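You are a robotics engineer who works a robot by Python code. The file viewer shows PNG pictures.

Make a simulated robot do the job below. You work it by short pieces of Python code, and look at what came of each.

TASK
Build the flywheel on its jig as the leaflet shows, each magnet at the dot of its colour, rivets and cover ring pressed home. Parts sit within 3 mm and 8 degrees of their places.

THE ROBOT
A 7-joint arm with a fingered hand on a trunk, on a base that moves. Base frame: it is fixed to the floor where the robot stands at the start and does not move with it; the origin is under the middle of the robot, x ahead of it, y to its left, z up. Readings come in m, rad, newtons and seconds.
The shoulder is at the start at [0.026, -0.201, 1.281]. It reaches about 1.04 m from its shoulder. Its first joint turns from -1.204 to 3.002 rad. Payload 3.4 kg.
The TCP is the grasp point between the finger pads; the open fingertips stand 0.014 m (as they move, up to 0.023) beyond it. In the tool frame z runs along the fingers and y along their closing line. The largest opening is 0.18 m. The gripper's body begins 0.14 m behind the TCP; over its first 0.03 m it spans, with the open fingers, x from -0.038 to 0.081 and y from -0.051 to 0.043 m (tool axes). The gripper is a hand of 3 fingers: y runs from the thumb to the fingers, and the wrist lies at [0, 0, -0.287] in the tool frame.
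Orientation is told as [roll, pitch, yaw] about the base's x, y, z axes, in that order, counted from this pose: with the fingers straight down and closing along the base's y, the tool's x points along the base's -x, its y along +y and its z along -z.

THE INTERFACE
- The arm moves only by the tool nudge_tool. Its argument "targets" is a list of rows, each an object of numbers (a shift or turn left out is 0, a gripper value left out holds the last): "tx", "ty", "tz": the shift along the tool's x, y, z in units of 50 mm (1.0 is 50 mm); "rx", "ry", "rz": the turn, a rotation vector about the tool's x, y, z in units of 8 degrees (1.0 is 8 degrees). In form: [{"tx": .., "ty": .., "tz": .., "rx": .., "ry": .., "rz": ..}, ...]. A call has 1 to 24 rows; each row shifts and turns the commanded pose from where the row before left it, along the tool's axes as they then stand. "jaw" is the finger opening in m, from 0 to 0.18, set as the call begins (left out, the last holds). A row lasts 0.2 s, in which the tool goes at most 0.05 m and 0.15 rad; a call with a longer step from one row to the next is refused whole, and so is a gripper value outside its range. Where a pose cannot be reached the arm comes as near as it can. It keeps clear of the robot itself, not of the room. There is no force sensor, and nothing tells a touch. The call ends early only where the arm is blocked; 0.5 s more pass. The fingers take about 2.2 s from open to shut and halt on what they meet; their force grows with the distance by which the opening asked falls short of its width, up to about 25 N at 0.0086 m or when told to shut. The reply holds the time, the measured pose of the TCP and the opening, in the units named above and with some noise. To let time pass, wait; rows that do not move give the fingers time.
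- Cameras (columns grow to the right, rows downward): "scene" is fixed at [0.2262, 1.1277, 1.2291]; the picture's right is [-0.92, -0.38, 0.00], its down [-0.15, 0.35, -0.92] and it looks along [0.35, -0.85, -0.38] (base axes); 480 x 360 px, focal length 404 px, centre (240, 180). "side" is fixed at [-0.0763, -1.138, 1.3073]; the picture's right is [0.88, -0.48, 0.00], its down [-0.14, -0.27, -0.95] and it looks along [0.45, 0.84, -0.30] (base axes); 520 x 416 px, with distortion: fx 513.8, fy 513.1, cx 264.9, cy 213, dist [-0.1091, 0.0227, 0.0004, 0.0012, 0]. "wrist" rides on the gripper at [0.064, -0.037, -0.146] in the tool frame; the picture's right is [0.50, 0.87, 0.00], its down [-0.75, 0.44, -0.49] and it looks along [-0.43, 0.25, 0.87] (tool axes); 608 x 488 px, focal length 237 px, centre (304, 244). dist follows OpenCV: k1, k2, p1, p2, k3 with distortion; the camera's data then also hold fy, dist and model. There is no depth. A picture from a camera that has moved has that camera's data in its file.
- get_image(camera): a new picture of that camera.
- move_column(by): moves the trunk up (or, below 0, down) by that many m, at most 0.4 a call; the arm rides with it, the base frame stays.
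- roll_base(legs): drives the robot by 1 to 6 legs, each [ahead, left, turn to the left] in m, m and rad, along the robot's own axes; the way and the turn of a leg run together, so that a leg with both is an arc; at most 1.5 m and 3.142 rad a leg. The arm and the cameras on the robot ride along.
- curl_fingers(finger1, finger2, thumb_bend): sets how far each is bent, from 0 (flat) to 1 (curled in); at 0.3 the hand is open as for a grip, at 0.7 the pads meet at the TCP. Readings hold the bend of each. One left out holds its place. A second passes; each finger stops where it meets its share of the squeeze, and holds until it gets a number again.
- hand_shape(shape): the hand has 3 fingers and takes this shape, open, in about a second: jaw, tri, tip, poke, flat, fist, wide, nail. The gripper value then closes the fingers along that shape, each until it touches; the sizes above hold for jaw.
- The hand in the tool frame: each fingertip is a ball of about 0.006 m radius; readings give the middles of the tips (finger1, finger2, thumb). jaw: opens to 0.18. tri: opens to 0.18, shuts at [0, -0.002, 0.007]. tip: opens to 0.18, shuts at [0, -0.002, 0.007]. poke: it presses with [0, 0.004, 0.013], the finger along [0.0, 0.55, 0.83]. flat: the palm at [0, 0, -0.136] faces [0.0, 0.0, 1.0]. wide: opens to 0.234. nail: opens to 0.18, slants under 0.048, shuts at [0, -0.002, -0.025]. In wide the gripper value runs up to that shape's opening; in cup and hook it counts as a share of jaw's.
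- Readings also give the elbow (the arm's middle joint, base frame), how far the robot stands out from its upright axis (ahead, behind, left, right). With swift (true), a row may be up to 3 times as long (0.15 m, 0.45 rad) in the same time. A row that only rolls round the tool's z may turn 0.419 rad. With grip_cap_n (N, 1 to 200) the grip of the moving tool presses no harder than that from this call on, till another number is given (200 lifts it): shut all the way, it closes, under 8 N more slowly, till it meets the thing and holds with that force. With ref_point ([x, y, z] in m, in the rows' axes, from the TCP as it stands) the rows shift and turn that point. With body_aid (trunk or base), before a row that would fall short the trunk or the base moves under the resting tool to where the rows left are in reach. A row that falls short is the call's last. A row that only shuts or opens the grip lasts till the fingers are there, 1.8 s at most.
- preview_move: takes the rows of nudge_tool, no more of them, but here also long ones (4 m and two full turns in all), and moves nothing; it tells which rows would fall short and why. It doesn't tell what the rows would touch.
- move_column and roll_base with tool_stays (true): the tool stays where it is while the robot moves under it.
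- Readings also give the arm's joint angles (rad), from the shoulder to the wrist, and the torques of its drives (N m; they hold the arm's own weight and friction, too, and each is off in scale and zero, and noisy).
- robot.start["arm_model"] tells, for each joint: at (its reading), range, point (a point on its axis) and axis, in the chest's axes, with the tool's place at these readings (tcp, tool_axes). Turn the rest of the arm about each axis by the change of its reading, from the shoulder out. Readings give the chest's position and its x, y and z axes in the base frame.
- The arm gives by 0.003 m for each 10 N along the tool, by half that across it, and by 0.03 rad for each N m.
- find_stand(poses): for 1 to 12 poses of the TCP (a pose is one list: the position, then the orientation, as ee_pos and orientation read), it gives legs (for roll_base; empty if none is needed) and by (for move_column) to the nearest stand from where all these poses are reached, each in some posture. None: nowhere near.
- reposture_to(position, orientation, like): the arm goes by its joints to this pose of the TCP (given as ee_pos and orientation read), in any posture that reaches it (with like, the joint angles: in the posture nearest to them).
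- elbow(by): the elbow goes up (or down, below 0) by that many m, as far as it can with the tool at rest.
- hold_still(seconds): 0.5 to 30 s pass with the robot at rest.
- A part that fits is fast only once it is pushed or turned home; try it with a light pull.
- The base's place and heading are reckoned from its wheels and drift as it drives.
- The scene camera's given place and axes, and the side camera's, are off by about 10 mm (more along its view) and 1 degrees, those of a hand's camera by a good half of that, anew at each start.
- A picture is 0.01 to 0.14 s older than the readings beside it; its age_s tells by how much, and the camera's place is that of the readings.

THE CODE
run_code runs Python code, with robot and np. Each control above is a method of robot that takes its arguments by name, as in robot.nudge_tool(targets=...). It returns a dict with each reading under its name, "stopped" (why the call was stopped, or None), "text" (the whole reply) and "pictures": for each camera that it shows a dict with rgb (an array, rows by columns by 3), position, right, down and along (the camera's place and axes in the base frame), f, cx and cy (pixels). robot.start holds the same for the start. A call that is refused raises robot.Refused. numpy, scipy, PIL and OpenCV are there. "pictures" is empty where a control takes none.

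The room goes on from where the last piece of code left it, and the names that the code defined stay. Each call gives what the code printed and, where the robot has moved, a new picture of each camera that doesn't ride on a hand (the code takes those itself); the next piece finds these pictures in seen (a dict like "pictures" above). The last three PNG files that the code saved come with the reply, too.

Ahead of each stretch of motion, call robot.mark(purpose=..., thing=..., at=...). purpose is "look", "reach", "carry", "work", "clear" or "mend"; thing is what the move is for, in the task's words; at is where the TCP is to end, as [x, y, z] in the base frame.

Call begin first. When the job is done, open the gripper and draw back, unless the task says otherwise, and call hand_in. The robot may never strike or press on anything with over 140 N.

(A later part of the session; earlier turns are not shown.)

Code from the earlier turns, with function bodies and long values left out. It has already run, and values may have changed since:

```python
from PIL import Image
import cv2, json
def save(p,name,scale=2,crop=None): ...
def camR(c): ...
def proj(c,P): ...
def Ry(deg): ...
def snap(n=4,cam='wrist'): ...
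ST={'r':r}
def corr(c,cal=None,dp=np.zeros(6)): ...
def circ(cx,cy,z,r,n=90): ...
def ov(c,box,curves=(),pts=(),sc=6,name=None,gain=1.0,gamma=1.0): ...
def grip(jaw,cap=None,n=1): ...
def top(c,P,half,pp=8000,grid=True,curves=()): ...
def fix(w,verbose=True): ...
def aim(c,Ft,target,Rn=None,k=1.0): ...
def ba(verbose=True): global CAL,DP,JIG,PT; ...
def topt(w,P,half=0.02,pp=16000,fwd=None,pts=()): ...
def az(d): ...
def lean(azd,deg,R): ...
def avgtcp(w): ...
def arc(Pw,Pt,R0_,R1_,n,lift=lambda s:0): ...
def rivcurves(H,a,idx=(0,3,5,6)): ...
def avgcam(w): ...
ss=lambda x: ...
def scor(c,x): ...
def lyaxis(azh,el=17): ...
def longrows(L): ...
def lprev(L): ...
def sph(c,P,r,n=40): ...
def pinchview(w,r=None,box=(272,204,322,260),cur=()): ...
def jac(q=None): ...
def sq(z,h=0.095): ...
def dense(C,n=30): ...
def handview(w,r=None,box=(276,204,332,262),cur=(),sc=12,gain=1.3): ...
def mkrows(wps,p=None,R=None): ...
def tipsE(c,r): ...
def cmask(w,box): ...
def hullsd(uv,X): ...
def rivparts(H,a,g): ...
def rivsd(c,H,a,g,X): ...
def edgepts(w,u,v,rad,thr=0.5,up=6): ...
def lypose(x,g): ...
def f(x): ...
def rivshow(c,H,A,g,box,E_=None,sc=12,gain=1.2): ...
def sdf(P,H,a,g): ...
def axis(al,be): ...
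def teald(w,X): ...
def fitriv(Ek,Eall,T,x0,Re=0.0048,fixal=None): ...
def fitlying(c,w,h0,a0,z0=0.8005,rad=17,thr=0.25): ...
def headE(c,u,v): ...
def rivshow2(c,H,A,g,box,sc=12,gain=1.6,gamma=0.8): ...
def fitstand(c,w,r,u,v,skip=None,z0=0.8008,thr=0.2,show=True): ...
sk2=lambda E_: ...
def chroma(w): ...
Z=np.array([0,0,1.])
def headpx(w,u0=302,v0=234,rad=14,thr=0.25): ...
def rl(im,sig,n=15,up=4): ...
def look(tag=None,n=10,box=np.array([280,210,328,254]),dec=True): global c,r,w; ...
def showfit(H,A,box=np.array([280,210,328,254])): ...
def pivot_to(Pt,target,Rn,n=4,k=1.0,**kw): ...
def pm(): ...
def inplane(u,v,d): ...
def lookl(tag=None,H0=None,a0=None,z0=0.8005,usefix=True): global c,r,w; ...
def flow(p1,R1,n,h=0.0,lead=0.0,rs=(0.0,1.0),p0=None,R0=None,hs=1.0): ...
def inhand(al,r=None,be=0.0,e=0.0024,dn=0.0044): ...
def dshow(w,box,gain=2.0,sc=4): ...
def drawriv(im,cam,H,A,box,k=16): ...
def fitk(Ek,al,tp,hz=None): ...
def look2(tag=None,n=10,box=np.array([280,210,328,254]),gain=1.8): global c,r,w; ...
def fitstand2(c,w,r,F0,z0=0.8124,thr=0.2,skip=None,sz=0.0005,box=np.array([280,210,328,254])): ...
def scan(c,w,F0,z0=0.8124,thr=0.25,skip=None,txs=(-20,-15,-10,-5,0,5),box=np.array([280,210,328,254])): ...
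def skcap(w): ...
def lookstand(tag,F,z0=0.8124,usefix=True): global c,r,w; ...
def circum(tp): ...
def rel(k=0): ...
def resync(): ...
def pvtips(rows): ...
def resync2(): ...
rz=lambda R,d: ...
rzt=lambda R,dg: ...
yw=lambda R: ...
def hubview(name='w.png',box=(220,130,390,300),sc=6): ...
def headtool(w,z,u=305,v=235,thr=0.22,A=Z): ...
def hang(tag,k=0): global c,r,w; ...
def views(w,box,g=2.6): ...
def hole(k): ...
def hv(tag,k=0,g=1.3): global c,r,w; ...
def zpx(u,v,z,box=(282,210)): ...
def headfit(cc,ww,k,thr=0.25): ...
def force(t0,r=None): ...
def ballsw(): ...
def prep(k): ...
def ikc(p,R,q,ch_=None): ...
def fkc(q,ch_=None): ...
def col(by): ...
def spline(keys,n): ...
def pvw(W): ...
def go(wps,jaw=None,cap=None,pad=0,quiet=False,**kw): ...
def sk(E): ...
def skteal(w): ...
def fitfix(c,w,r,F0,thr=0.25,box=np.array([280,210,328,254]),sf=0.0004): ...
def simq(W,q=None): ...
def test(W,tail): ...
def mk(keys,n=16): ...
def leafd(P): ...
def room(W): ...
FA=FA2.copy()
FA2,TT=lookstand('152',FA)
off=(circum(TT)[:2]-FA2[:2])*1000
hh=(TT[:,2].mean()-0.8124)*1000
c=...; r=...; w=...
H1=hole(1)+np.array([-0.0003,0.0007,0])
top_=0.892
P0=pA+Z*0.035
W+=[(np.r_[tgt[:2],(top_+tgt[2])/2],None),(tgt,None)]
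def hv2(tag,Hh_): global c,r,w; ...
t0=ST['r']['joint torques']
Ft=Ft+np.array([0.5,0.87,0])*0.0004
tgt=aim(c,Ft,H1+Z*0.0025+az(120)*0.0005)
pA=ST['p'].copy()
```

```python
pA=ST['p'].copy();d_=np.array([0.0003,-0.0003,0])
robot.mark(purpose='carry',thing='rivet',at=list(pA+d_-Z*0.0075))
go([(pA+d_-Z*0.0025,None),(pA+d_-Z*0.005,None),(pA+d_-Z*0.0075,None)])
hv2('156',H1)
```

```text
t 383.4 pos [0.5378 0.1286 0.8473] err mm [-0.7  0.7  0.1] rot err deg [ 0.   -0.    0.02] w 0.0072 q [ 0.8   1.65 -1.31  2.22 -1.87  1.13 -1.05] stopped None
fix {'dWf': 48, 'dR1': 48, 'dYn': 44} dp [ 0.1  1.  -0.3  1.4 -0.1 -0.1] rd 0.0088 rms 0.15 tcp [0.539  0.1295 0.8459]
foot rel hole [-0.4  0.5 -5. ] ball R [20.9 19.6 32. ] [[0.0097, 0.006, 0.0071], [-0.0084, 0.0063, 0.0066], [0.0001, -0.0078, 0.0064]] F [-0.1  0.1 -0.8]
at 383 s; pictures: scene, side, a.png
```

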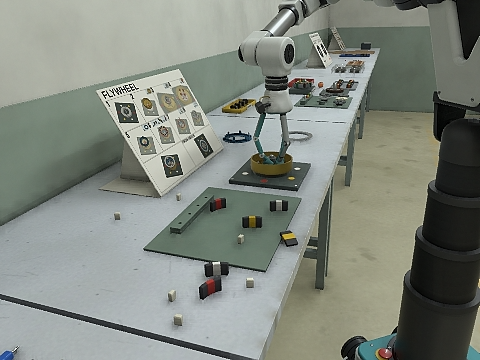

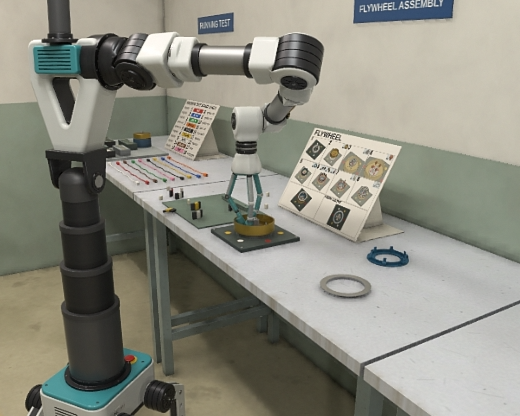

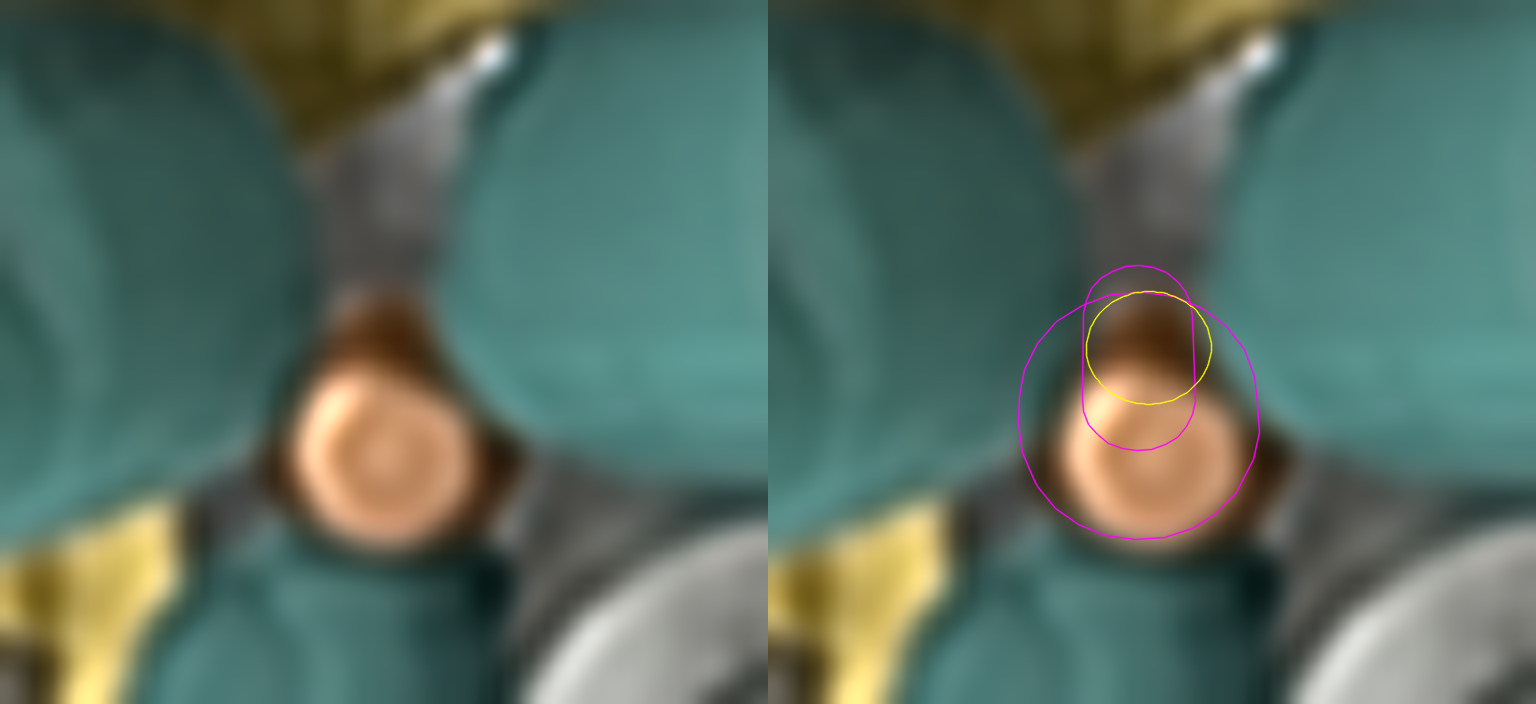

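```python
robot.mark(purpose='clear',thing='rivet',at=list(ST['p']+Z*0.012))
grip(0.015,4)
pA=ST['p'].copy()
go([(pA+Z*0.005,None),(pA+Z*0.012,None)])
t0=ST['r']['joint torques']
w=snap(14);r=ST['r'];c=fix(w);w157,c157,r157=w,c,r;prep(1)
box=np.array([282,205,330,249]);d=dshow(w,box,1.15)
Image.fromarray(np.hstack([d,drawriv(d,c,H1+Z*0.0024,-Z,box)])).save('a.png')
```

```text
t 384.5 pos [0.538  0.1284 0.8473] err mm [-0.5  0.5  0.1] rot err deg [-0.08 -0.08  0.02] w 0.0136 q [ 0.8   1.65 -1.31  2.22 -1.87  1.13 -1.05] stopped None
tips [[0.0128, 0.007, 0.0071], [-0.0124, 0.0074, 0.0074], [-0.0012, -0.0121, 0.0072]] [0.67, 0.67, 0.67]
t 385.3 pos [0.5396 0.1289 0.8584] err mm [ 1.1  1.  -0.8] rot err deg [-0.08 -0.08 -0.04] w 0.0141 q [ 0.81  1.67 -1.29  2.23 -1.84  1.14 -1.06] stopped None
fix {'dWf': 48, 'dR1': 48, 'dYn': 41} dp [-0.3  0.3  0.7  0.5 -0.2 -1.9] rd 0.0088 rms 0.15 tcp [0.5398 0.1293 0.8576]
balls rel hole (out,tang,h) [[-4.9, -13.9, 19.5], [-5.1, 11.3, 19.2], [15.6, -1.9, 19.5]] F [-0. -0. -0.]
at 385 s; pictures: scene, side, a.png
```

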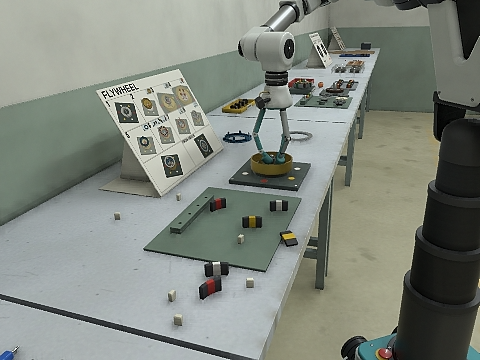

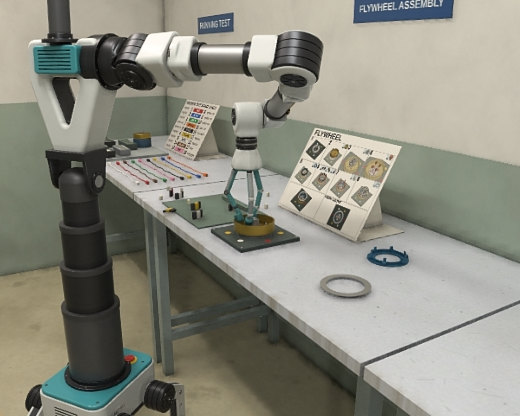

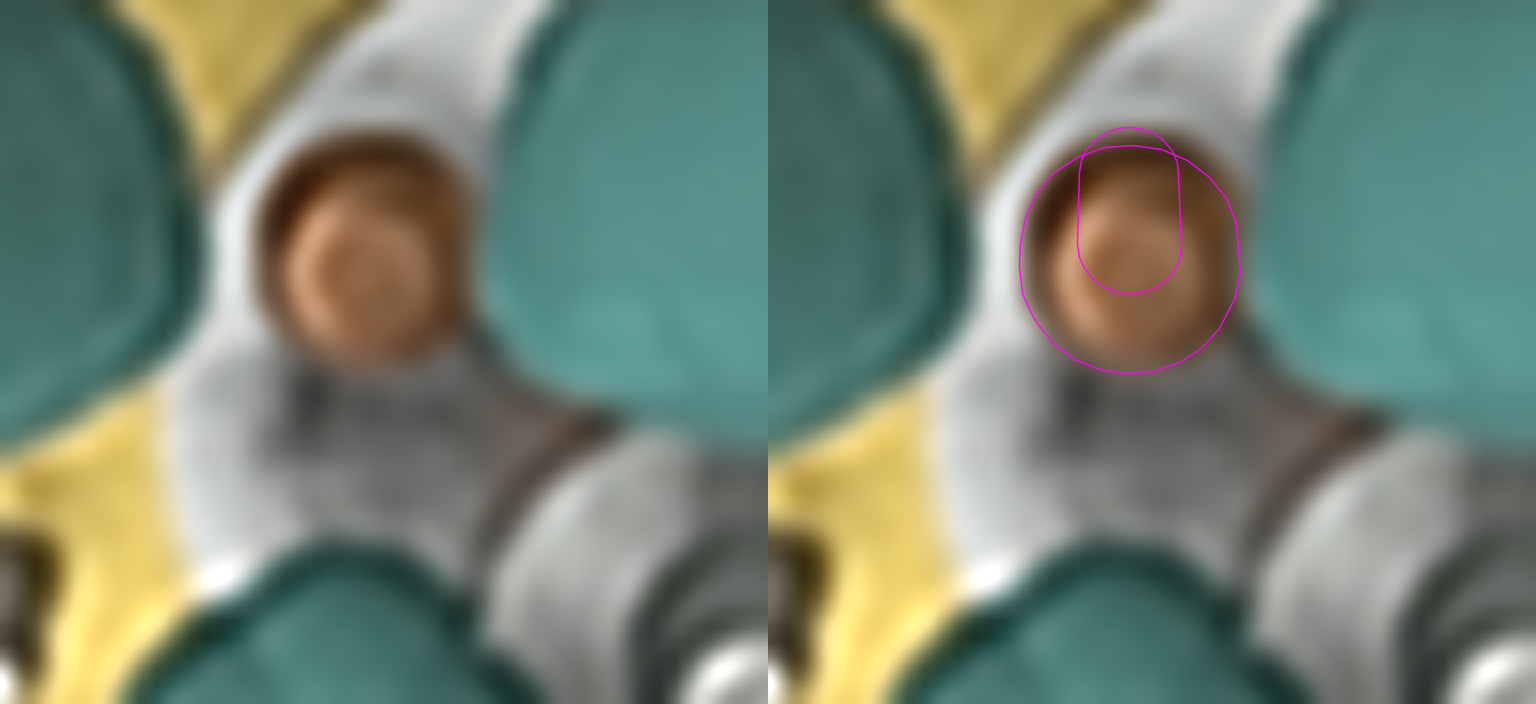

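```python
robot.mark(purpose='work',thing='rivet',at=list(ST['p']-Z*0.025))
grip(0,20)
w=snap(6);r=ST['r'];c=fix(w);prep(1)
cen=ballsw().mean(0);aimp=H1+az(137)*0.0007
d_=np.r_[(aimp-cen)[:2],0];h_=cen[2]-0.831;print(d_,h_)
pA=ST['p'].copy()
go([(pA+d_-Z*(h_-0.0113)*0.5,None),(pA+d_-Z*(h_-0.0113),None)])
t0=ST['r']['joint torques'];w=snap(6);r=ST['r'];c=fix(w);prep(1);pC=ST['p'].copy()
```

```text
t 386.5 pos [0.5394 0.1289 0.8583] err mm [ 0.9  1.  -0.9] rot err deg [-0.08 -0.08 -0.04] w 0.0 q [ 0.81  1.67 -1.29  2.23 -1.84  1.14 -1.06] stopped None
tips [[0.0044, 0.0039, 0.0075], [-0.003, 0.0024, 0.0067], [0.0001, -0.0028, 0.0063]] [0.7, 0.7, 0.7]
fix {'dWf': 48, 'dR1': 48, 'dYn': 44} dp [-0.3  0.4  0.8  0.5  0.1 -1.8] rd 0.0088 rms 0.15 tcp [0.5397 0.1294 0.8575]
balls rel hole (out,tang,h) [[-1.5, -5.4, 19.0], [0.1, 2.0, 19.8], [5.2, -1.2, 20.2]] F [-0.1 -0.5  1.9]
[-0.0009 -0.0008  0.    ] 0.01970105680633516
t 387.3 pos [0.5384 0.1279 0.8501] err mm [ 0.8  0.9 -0.7] rot err deg [-0.08 -0.08  0.02] w 0.0 q [ 0.8   1.66 -1.3   2.23 -1.86  1.13 -1.05] stopped None
fix {'dWf': 48, 'dR1': 48, 'dYn': 45} dp [-0.4  0.8  1.4  0.7  0.3 -0. ] rd 0.0088 rms 0.15 tcp [0.538  0.1291 0.8497]
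balls rel hole (out,tang,h) [[-0.5, -4.1, 11.2], [-0.6, 3.1, 11.4], [6.0, -0.0, 12.7]] F [-0. -0. -0.]
at 387 s; pictures: scene, side
```

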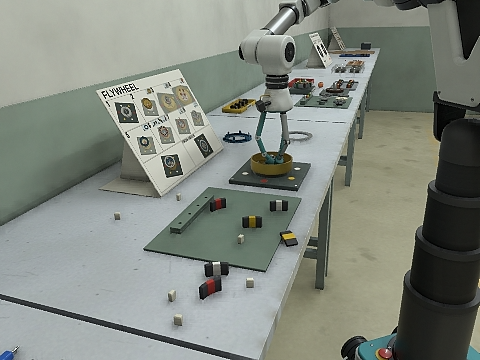

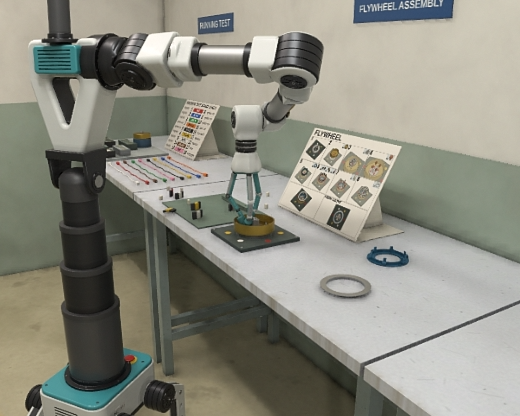

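```python
go([(pC-Z*d,None) for d in (0.004,0.008,0.012,0.015,0.018)],pad=1)
w=snap(6);r=ST['r'];c=fix(w);prep(1);print(r['fingertips'])
```

```text
t 388.6 pos [0.5372 0.1265 0.8488] err mm [-0.4 -0.5 16. ] rot err deg [-0.14 -0.73 -0.04] w 0.0004 q [ 0.79  1.65 -1.3   2.22 -1.87  1.12 -1.05] stopped None
fix {'dWf': 48, 'dR1': 48, 'dYn': 48} dp [ 0.5  1.   1.6  0.8 -0.4  0.5] rd 0.0088 rms 0.16 tcp [0.5382 0.1285 0.8475]
balls rel hole (out,tang,h) [[0.3, -2.6, 11.8], [-0.1, 3.8, 11.3], [5.5, 0.3, 10.5]] F [ 1.1 -5.8 40.8]
[[0.0032, 0.0026, 0.0048], [-0.0032, 0.003, 0.0052], [0.0003, -0.0026, 0.006]]
at 389 s; pictures: scene, side
```

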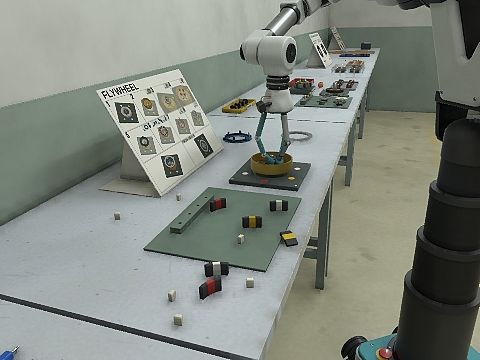

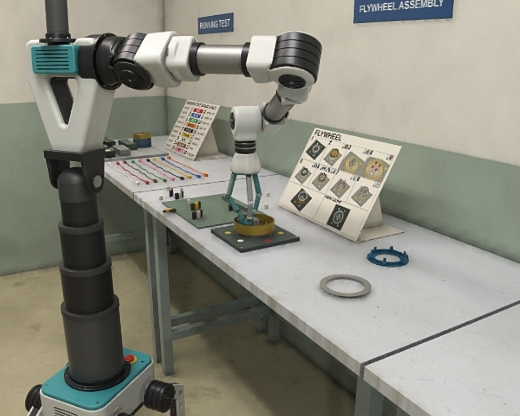

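```python
go([(pC-Z*0.021,None)],pad=1)
w=snap(6);r=ST['r'];c=fix(w);prep(1);print(r['fingertips'])
robot.mark(purpose='clear',thing='rivet',at=list(pC+Z*0.04))
go([(pC-Z*0.008,None),(pC+Z*0.003,None),(pC+Z*0.018,None),(pC+Z*0.04,None)])
w=snap(16);r=ST['r'];c=fix(w);w158,c158,r158=w,c,r
save(w,'a.png',5,(200,100,410,290))
```

```text
t 389.1 pos [0.5373 0.1265 0.8486] err mm [-0.3 -0.5 18.8] rot err deg [-0.05 -0.81 -0.04] w 0.0006 q [ 0.79  1.66 -1.3   2.22 -1.88  1.12 -1.05] stopped None
fix {'dWf': 48, 'dR1': 48, 'dYn': 47} dp [-0.3 -0.  -0.2  0.3  0.5  0.2] rd 0.0088 rms 0.14 tcp [0.5382 0.1286 0.8474]
balls rel hole (out,tang,h) [[0.2, -2.7, 11.6], [-0.1, 3.7, 11.2], [5.4, 0.2, 10.3]] F [ 1.2 -5.9 47.7]
[[0.0032, 0.0026, 0.0048], [-0.0032, 0.003, 0.0052], [0.0003, -0.0026, 0.006]]
t 391.3 pos [0.5375 0.1272 0.8915] err mm [-0.1  0.2  0.7] rot err deg [-0.16 -0.09 -0.04] w 0.0 q [ 0.9   1.71 -1.3   2.28 -1.78  1.21 -1.08] stopped None
fix {'dWf': 48, 'dR1': 48, 'dYn': 44} dp [-0.7  0.8  0.8  0.8  0.1 -2.2] rd 0.0089 rms 0.15 tcp [0.5376 0.1288 0.8895]
at 391 s; pictures: scene, side, a.png
```

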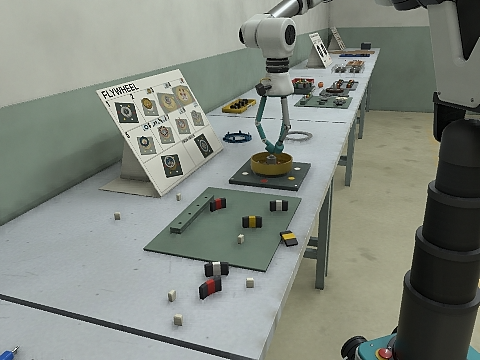

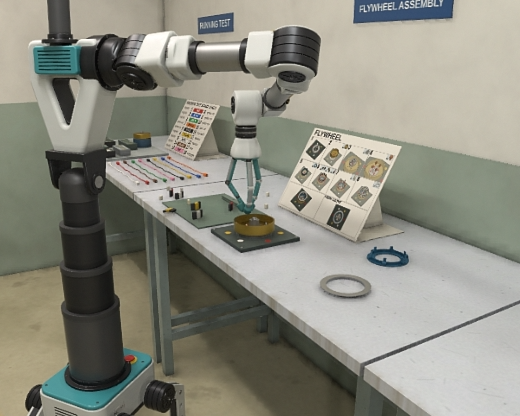

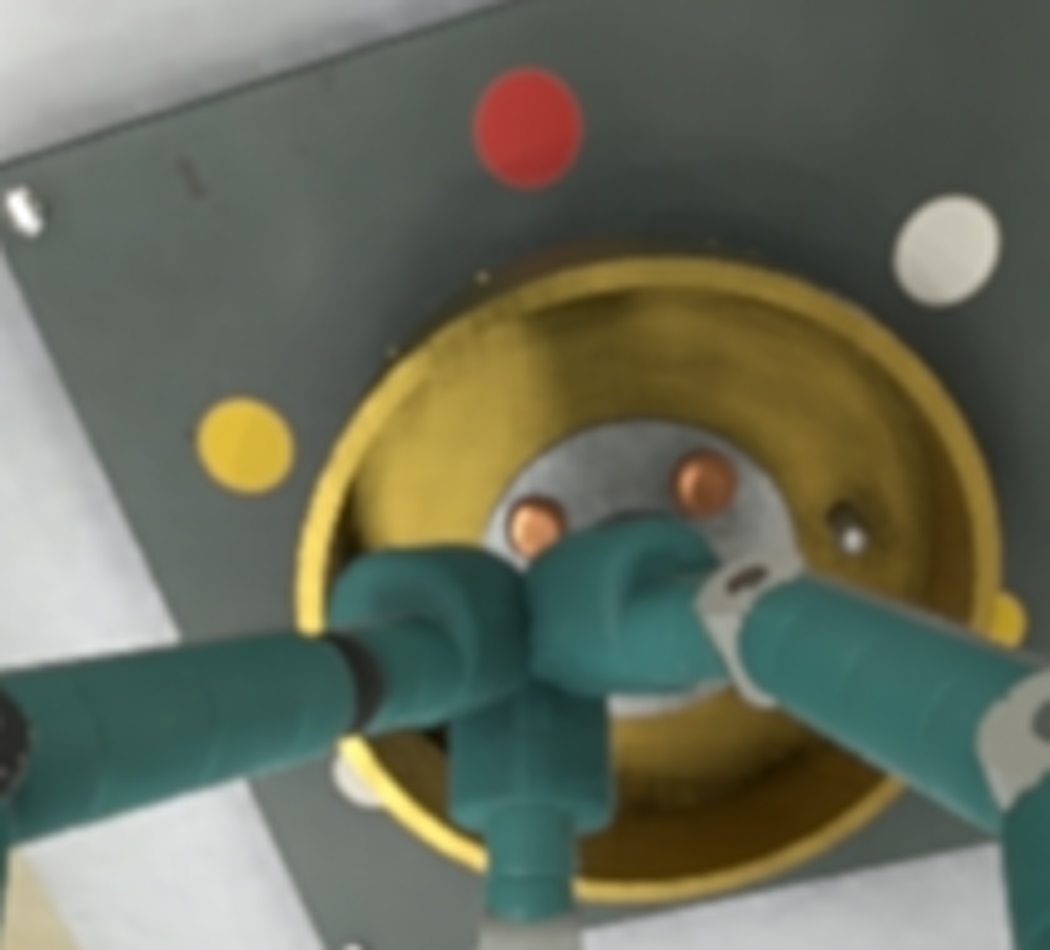

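```python
CG=np.array([0.79,-0.195,0.8005])
ims=[]
for k in ['w0','w1','w4','w5','wh','w133']:
    ww=globals()[k];cc=corr(ww);u,v=proj(cc,CG)[0];print(k,cc['position'].round(3),u,v,np.linalg.norm(cc['position']-CG).round(3))
    if 0<u<608 and 0<v<488: ims.append(top(cc,CG+Z*0.004,0.08,3200))
print(len(ims))
while len(ims)%3: ims.append(ims[0]*0)
Image.fromarray(np.vstack([np.hstack(ims[i:i+3]) for i in range(0,len(ims),3)])).save('a.png')
import glob,os
print(sorted(glob.glob('*.png')))
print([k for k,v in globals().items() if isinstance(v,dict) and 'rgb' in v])
```

```text
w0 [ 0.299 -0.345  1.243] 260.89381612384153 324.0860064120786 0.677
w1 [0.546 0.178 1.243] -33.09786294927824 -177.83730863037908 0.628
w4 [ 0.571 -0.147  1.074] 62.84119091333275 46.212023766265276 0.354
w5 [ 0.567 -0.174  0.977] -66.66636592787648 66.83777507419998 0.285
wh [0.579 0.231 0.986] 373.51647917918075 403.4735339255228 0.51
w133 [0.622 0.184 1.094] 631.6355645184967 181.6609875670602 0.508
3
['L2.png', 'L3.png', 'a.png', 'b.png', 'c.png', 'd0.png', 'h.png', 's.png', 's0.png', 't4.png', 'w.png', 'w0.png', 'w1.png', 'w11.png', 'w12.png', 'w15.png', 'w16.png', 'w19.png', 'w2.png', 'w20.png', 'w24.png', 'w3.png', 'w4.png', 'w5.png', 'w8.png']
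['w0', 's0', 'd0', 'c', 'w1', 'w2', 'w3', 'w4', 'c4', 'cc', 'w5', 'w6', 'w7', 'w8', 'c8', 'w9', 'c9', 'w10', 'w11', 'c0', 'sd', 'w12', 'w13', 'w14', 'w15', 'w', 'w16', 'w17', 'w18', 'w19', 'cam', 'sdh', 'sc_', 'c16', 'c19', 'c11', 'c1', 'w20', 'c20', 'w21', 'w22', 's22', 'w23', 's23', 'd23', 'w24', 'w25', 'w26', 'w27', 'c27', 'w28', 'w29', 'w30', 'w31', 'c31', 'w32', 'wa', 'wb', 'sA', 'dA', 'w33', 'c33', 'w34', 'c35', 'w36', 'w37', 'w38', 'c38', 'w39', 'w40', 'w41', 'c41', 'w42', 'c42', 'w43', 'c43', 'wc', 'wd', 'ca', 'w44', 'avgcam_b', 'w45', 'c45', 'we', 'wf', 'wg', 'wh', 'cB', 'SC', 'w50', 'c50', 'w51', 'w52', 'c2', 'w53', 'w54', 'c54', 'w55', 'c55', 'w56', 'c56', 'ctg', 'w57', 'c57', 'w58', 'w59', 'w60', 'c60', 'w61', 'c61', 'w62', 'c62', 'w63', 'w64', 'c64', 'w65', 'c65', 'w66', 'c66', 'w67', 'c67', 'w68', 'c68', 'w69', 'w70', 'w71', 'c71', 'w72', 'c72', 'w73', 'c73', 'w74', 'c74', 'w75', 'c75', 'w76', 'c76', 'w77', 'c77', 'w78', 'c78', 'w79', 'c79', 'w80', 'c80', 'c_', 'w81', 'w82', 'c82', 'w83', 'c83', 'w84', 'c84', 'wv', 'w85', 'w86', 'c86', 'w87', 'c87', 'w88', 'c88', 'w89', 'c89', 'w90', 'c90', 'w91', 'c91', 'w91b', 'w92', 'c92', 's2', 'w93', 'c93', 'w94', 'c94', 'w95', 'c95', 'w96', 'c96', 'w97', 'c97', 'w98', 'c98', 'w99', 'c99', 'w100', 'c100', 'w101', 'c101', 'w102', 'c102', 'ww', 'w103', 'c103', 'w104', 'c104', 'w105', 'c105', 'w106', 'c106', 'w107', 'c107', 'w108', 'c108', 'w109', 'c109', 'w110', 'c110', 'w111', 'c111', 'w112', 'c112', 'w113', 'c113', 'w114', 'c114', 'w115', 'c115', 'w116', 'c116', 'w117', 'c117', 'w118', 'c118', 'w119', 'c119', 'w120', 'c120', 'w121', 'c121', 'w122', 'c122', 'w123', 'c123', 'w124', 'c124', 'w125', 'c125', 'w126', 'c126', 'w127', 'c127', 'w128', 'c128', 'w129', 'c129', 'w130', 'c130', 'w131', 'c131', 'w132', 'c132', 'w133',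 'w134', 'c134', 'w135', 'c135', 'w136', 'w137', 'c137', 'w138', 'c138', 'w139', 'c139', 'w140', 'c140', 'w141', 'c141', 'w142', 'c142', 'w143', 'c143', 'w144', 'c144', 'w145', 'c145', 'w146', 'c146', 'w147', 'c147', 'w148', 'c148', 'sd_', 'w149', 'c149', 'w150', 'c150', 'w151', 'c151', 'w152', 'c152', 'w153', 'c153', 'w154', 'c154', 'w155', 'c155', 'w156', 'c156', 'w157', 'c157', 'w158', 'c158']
at 391 s; pictures: a.png
```

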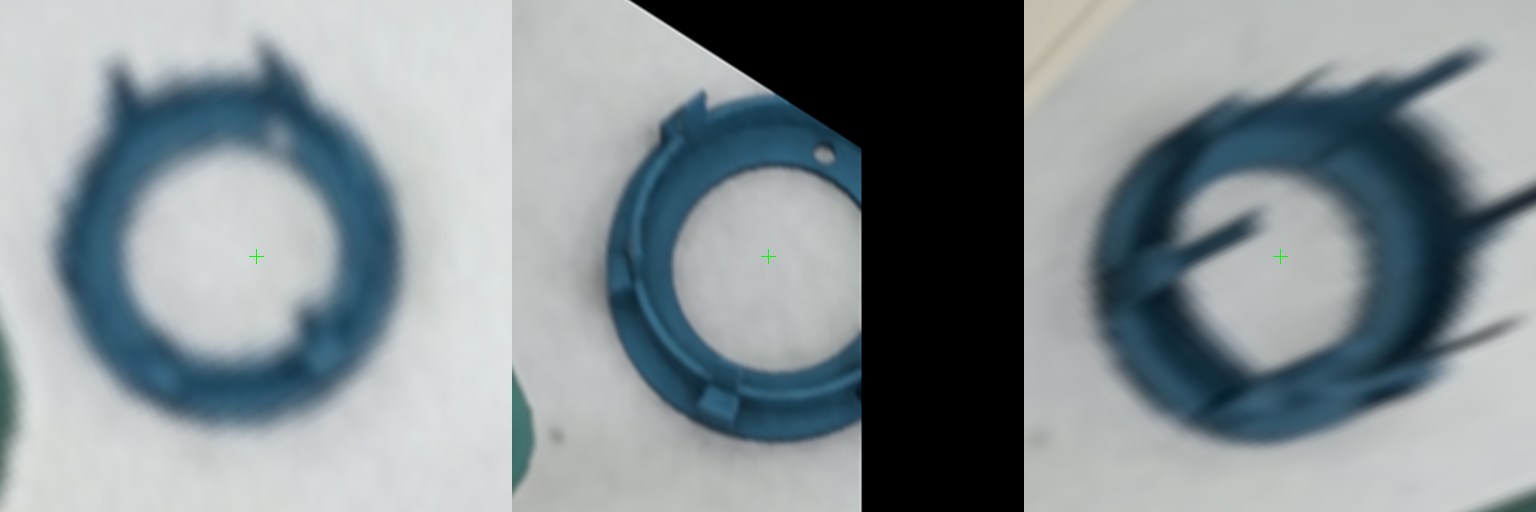

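```python
def bestviews(P,n=8,margin=20):
    L=[]
    for k,v in list(globals().items()):
        if k[0]=='w' and len(k)>1 and isinstance(v,dict) and 'rgb' in v and v['rgb'].shape[1]==608 and k not in('ww','wv'):
            cc=corr(v);q=(P-cc['position'])@camR(cc)
            if q[2]<=0.02: continue
            u,vv=proj(cc,P)[0]
            if margin<u<608-margin and margin<vv<488-margin: L.append((round(float(q[2]),3),k,int(u),int(vv)))
    return sorted(L)[:n]
L=bestviews(CG,40);print(L)
ims=[]
for _,k,u,v in L[:40:4][:9]:
    ww=globals()[k];pad_=np.pad(ww['rgb'],((70,70),(70,70),(0,0)));im=cv2.resize(np.clip(pad_[v:v+140,u:u+140],0,255).astype(np.uint8),None,fx=3.6,fy=3.6,interpolation=cv2.INTER_CUBIC);cv2.putText(im,k,(5,20),0,0.7,(255,0,0),2);ims.append(im)
while len(ims)%3: ims.append(ims[0]*0)
Image.fromarray(np.vstack([np.hstack(ims[i:i+3]) for i in range(0,len(ims),3)])).save('a.png')
print(os.getcwd())
Image.open('L2.png').save('b.png');Image.open('L3.png').save('c.png')
```

```text
[(0.202, 'w87', 98, 421), (0.214, 'w4', 62, 46), (0.271, 'w95', 141, 377), (0.271, 'w96', 139, 378), (0.278, 'w151', 485, 356), (0.279, 'w152', 485, 355), (0.279, 'w153', 486, 355), (0.28, 'w150', 485, 354), (0.295, 'w149', 474, 342), (0.312, 'w107', 377, 398), (0.313, 'w106', 377, 398), (0.315, 'w105', 377, 395), (0.318, 'w62', 277, 418), (0.319, 'w108', 375, 395), (0.324, 'w63', 279, 413), (0.331, 'w156', 531, 382), (0.334, 'w61', 280, 404), (0.338, 'w155', 526, 377), (0.341, 'w157', 523, 376), (0.351, 'w154', 517, 367), (0.367, 'w158', 508, 355), (0.411, 'wh', 373, 403), (0.633, 'w0', 260, 324)]
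/workdir/runs/start0
at 391 s; pictures: a.png, b.png, c.png
```

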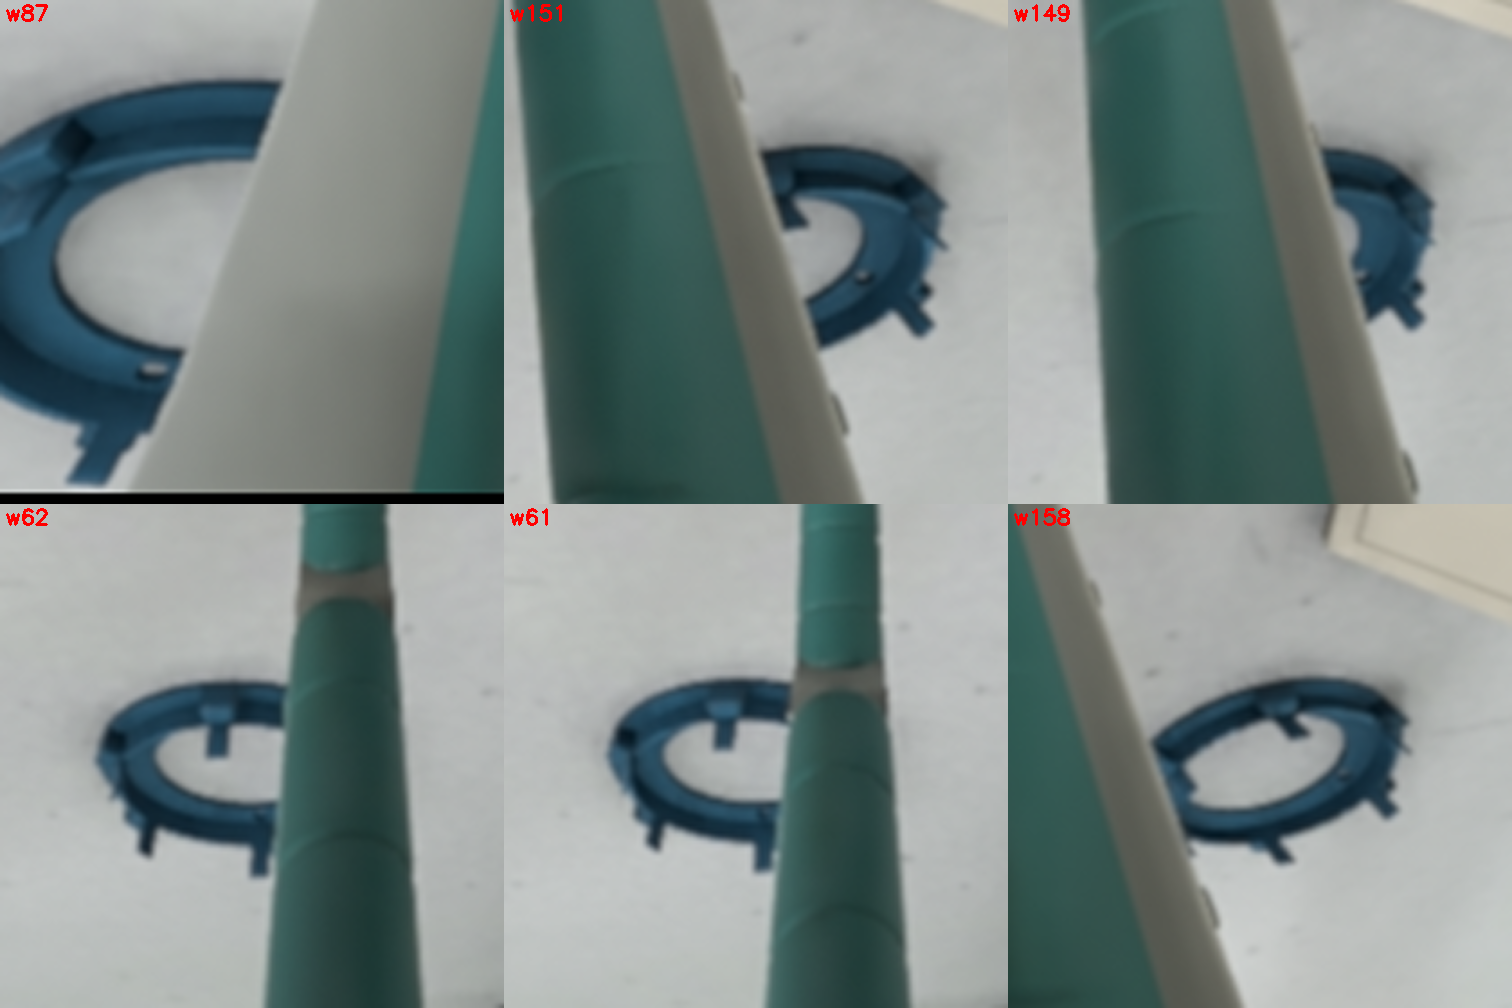

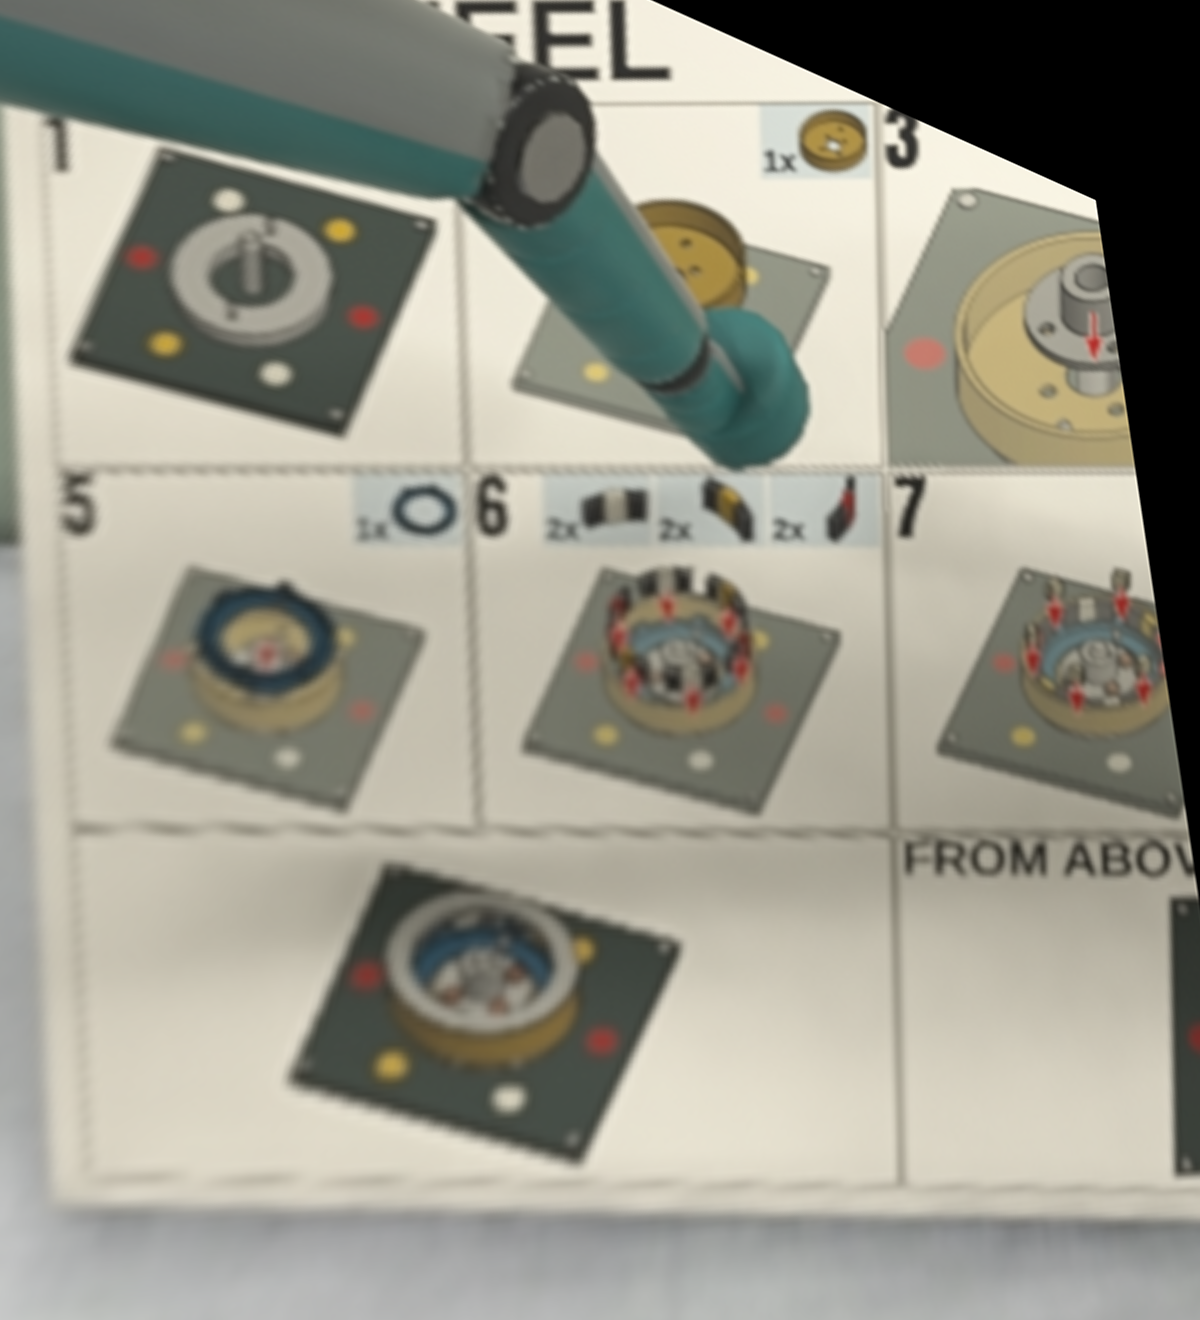

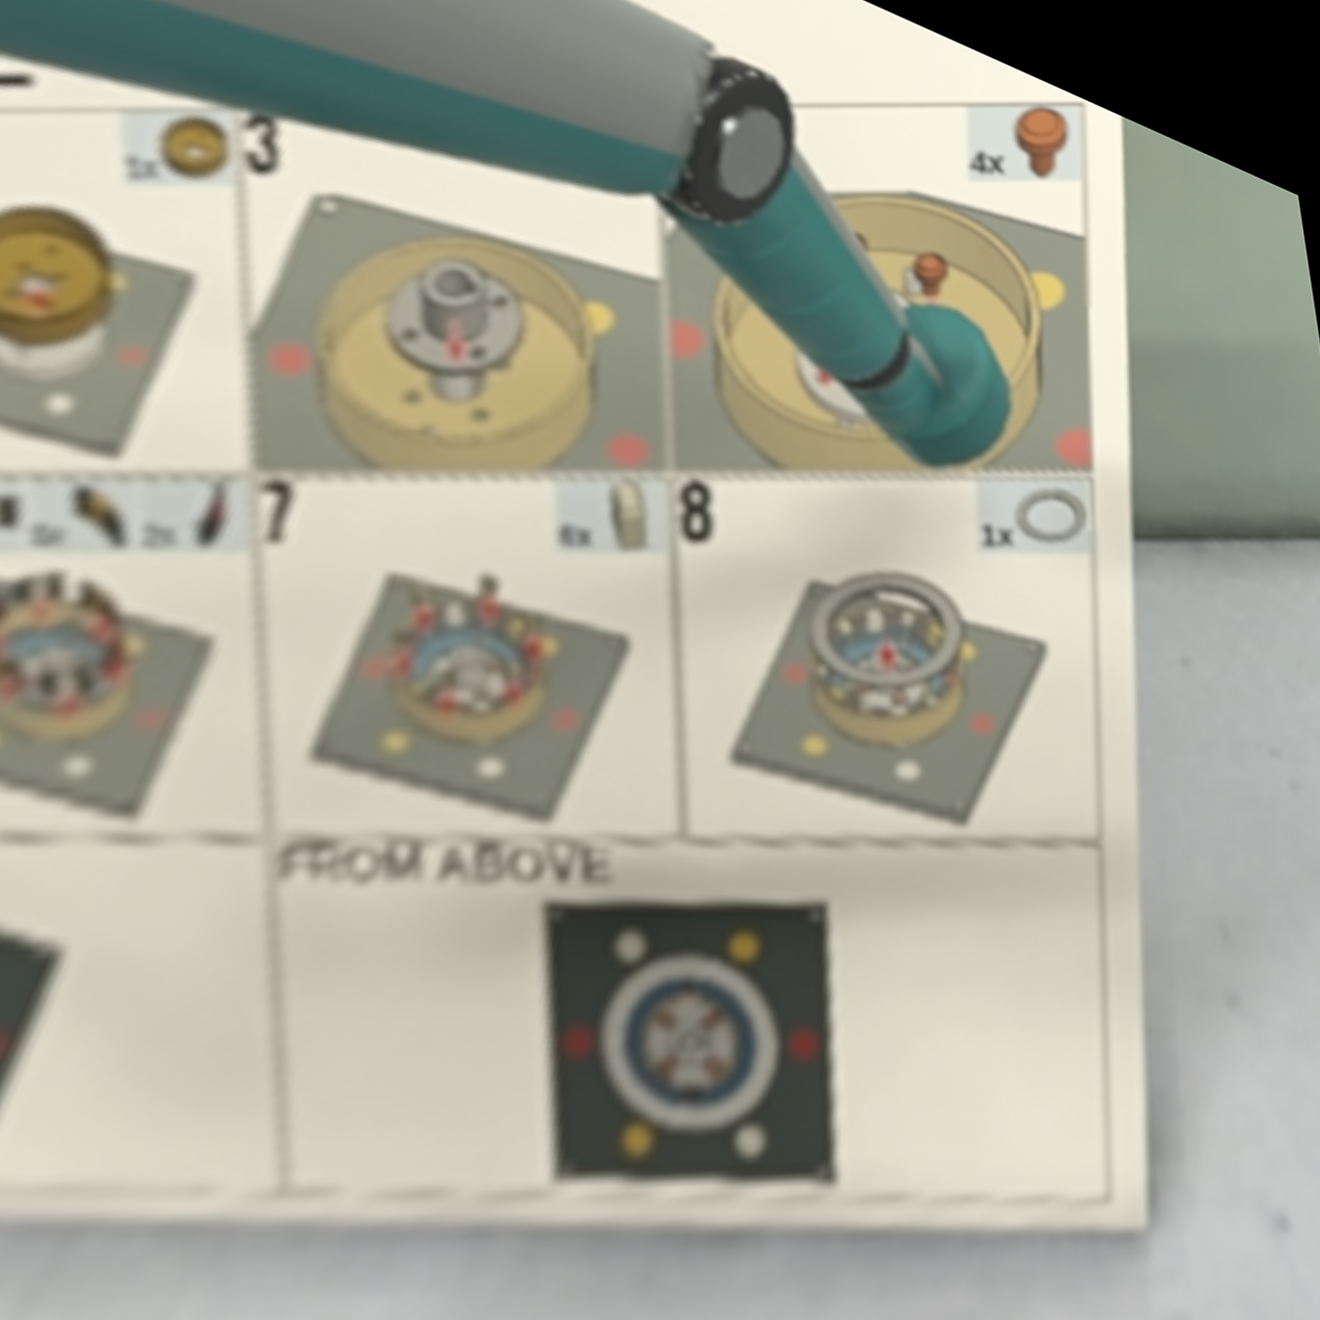

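```python
CG=np.array([0.787,-0.197,0.8005])
W=flow(np.r_[CG[:2],0.865],Ry(188),13,h=0.035)
print(len(mkrows(W)[0]),room(W))
robot.mark(purpose='reach',thing='cage',at=[CG[0],CG[1],0.865])
go(W,jaw=0.12,cap=10)
w=snap(16);r=ST['r'];c=avgcam(w);w159,c159,r159=w,c,r;print(c['tcp'],r['fingertips'])
save(w,'a.png',2)
Image.fromarray(top(c,CG+Z*0.003,0.07,7000)).save('b.png')
```

```text
16 leaf 0.085 low 1.005
t 395.9 pos [ 0.7865 -0.1966  0.8628] err mm [-0.5  0.4 -2.2] rot err deg [ 0.07 -0.11  0.17] w 0.1193 q [ 0.91  1.76 -1.57  1.12 -1.13  1.04 -1.78] stopped None
[ 0.7869 -0.1961  0.8625] [[0.0569, 0.0334, 0.0073], [-0.0576, 0.0331, 0.0078], [-0.0002, -0.0668, 0.0071]]
at 396 s; pictures: scene, side, a.png, b.png
```

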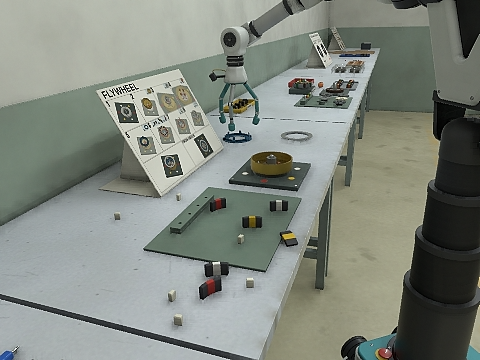

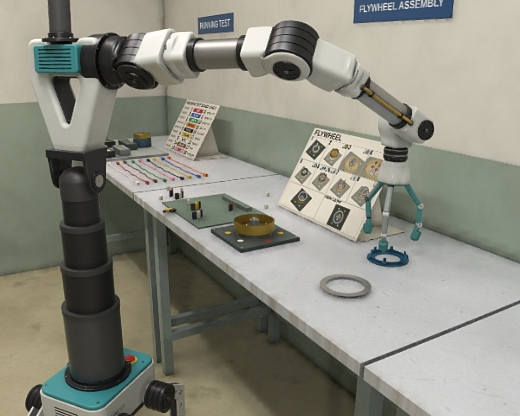

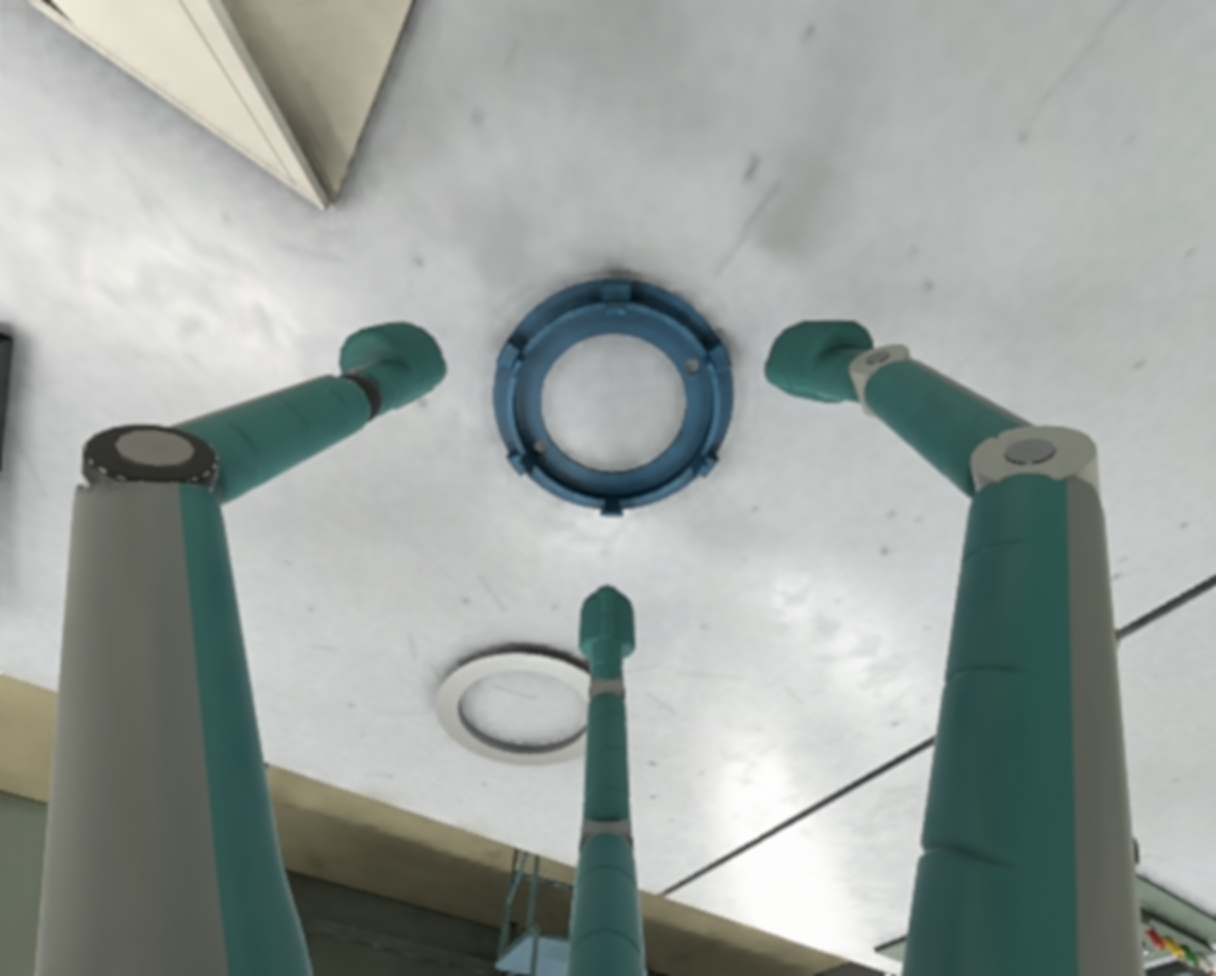

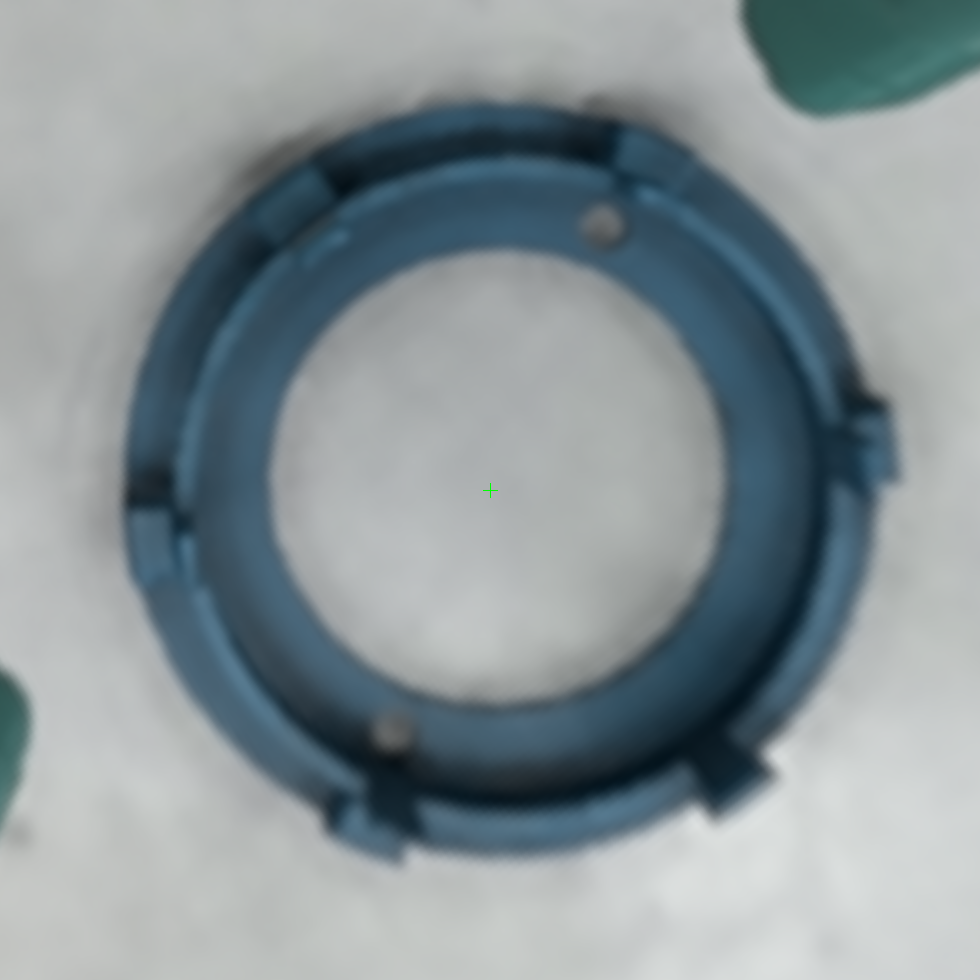

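```python
CG=np.array([0.7891,-0.1981,0.8005]);CA=-22.3
def boxw(C,a,r0,r1,wd,z0,z1):
    e=az(a);t=az(a+90);Q=lambda z:np.array([C+e*r_+t*s_*wd/2+Z*z for r_,s_ in ((r0,-1),(r1,-1),(r1,1),(r0,1),(r0,-1))])
    A,B=Q(z0),Q(z1);return [B]+[np.array([A[i],B[i]]) for i in range(4)]
KP=dict(tb=0.002,ri=0.0325,ro=0.0533,wi=0.0435,wo=0.0455,hw=0.011,wb=0.011,hb=0.011,wt=0.008,ht=0.025)
def cagew(C,a,k=None,full=True):
    k=KP if k is None else k
    L=[circ(C[0],C[1],C[2]+k['tb'],k['ri']),circ(C[0],C[1],C[2]+k['tb'],k['ro']),circ(C[0],C[1],C[2]+k['hw'],k['wi'])]
    for i in range(6):
        if full:L+=boxw(C,a+60*i,k['wo'],k['ro'],k['wb'],k['tb'],k['hb'])
        L+=boxw(C,a+60*i,k['wi'],k['wo'],k['wt'],k['hw'],k['ht'])
    for s in (0,180):
        h=C+az(a+s)*0.0392;L.append(circ(h[0],h[1],C[2]+k['tb'],0.0033,24))
    return L
def showcage(keys,half=62,sc=6):
    ims=[]
    for k in keys:
        cc=avgcam(globals()[k]) if k!='w159' else c159
        u,v=proj(cc,CG+Z*0.01)[0];u=min(max(u,half),608-half);v=min(max(v,half),488-half);box=(u-half,v-half,u+half,v+half)
        ims.append(np.vstack([ov(cc,box,sc=sc,gain=1.3,gamma=0.7)[:2*half*sc-6,:2*half*sc-6],ov(cc,box,cagew(CG,CA),sc=sc,gain=1.3,gamma=0.7)[:2*half*sc-6,:2*half*sc-6]]))
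    return np.hstack(ims)
try:
    Image.fromarray(showcage(['w159','w87'])).save('a.png');Image.fromarray(showcage(['w62','w152'],50,7)).save('b.png')
except Exception as e: print(e)
```

```text
at 396 s; pictures: a.png, b.png
```

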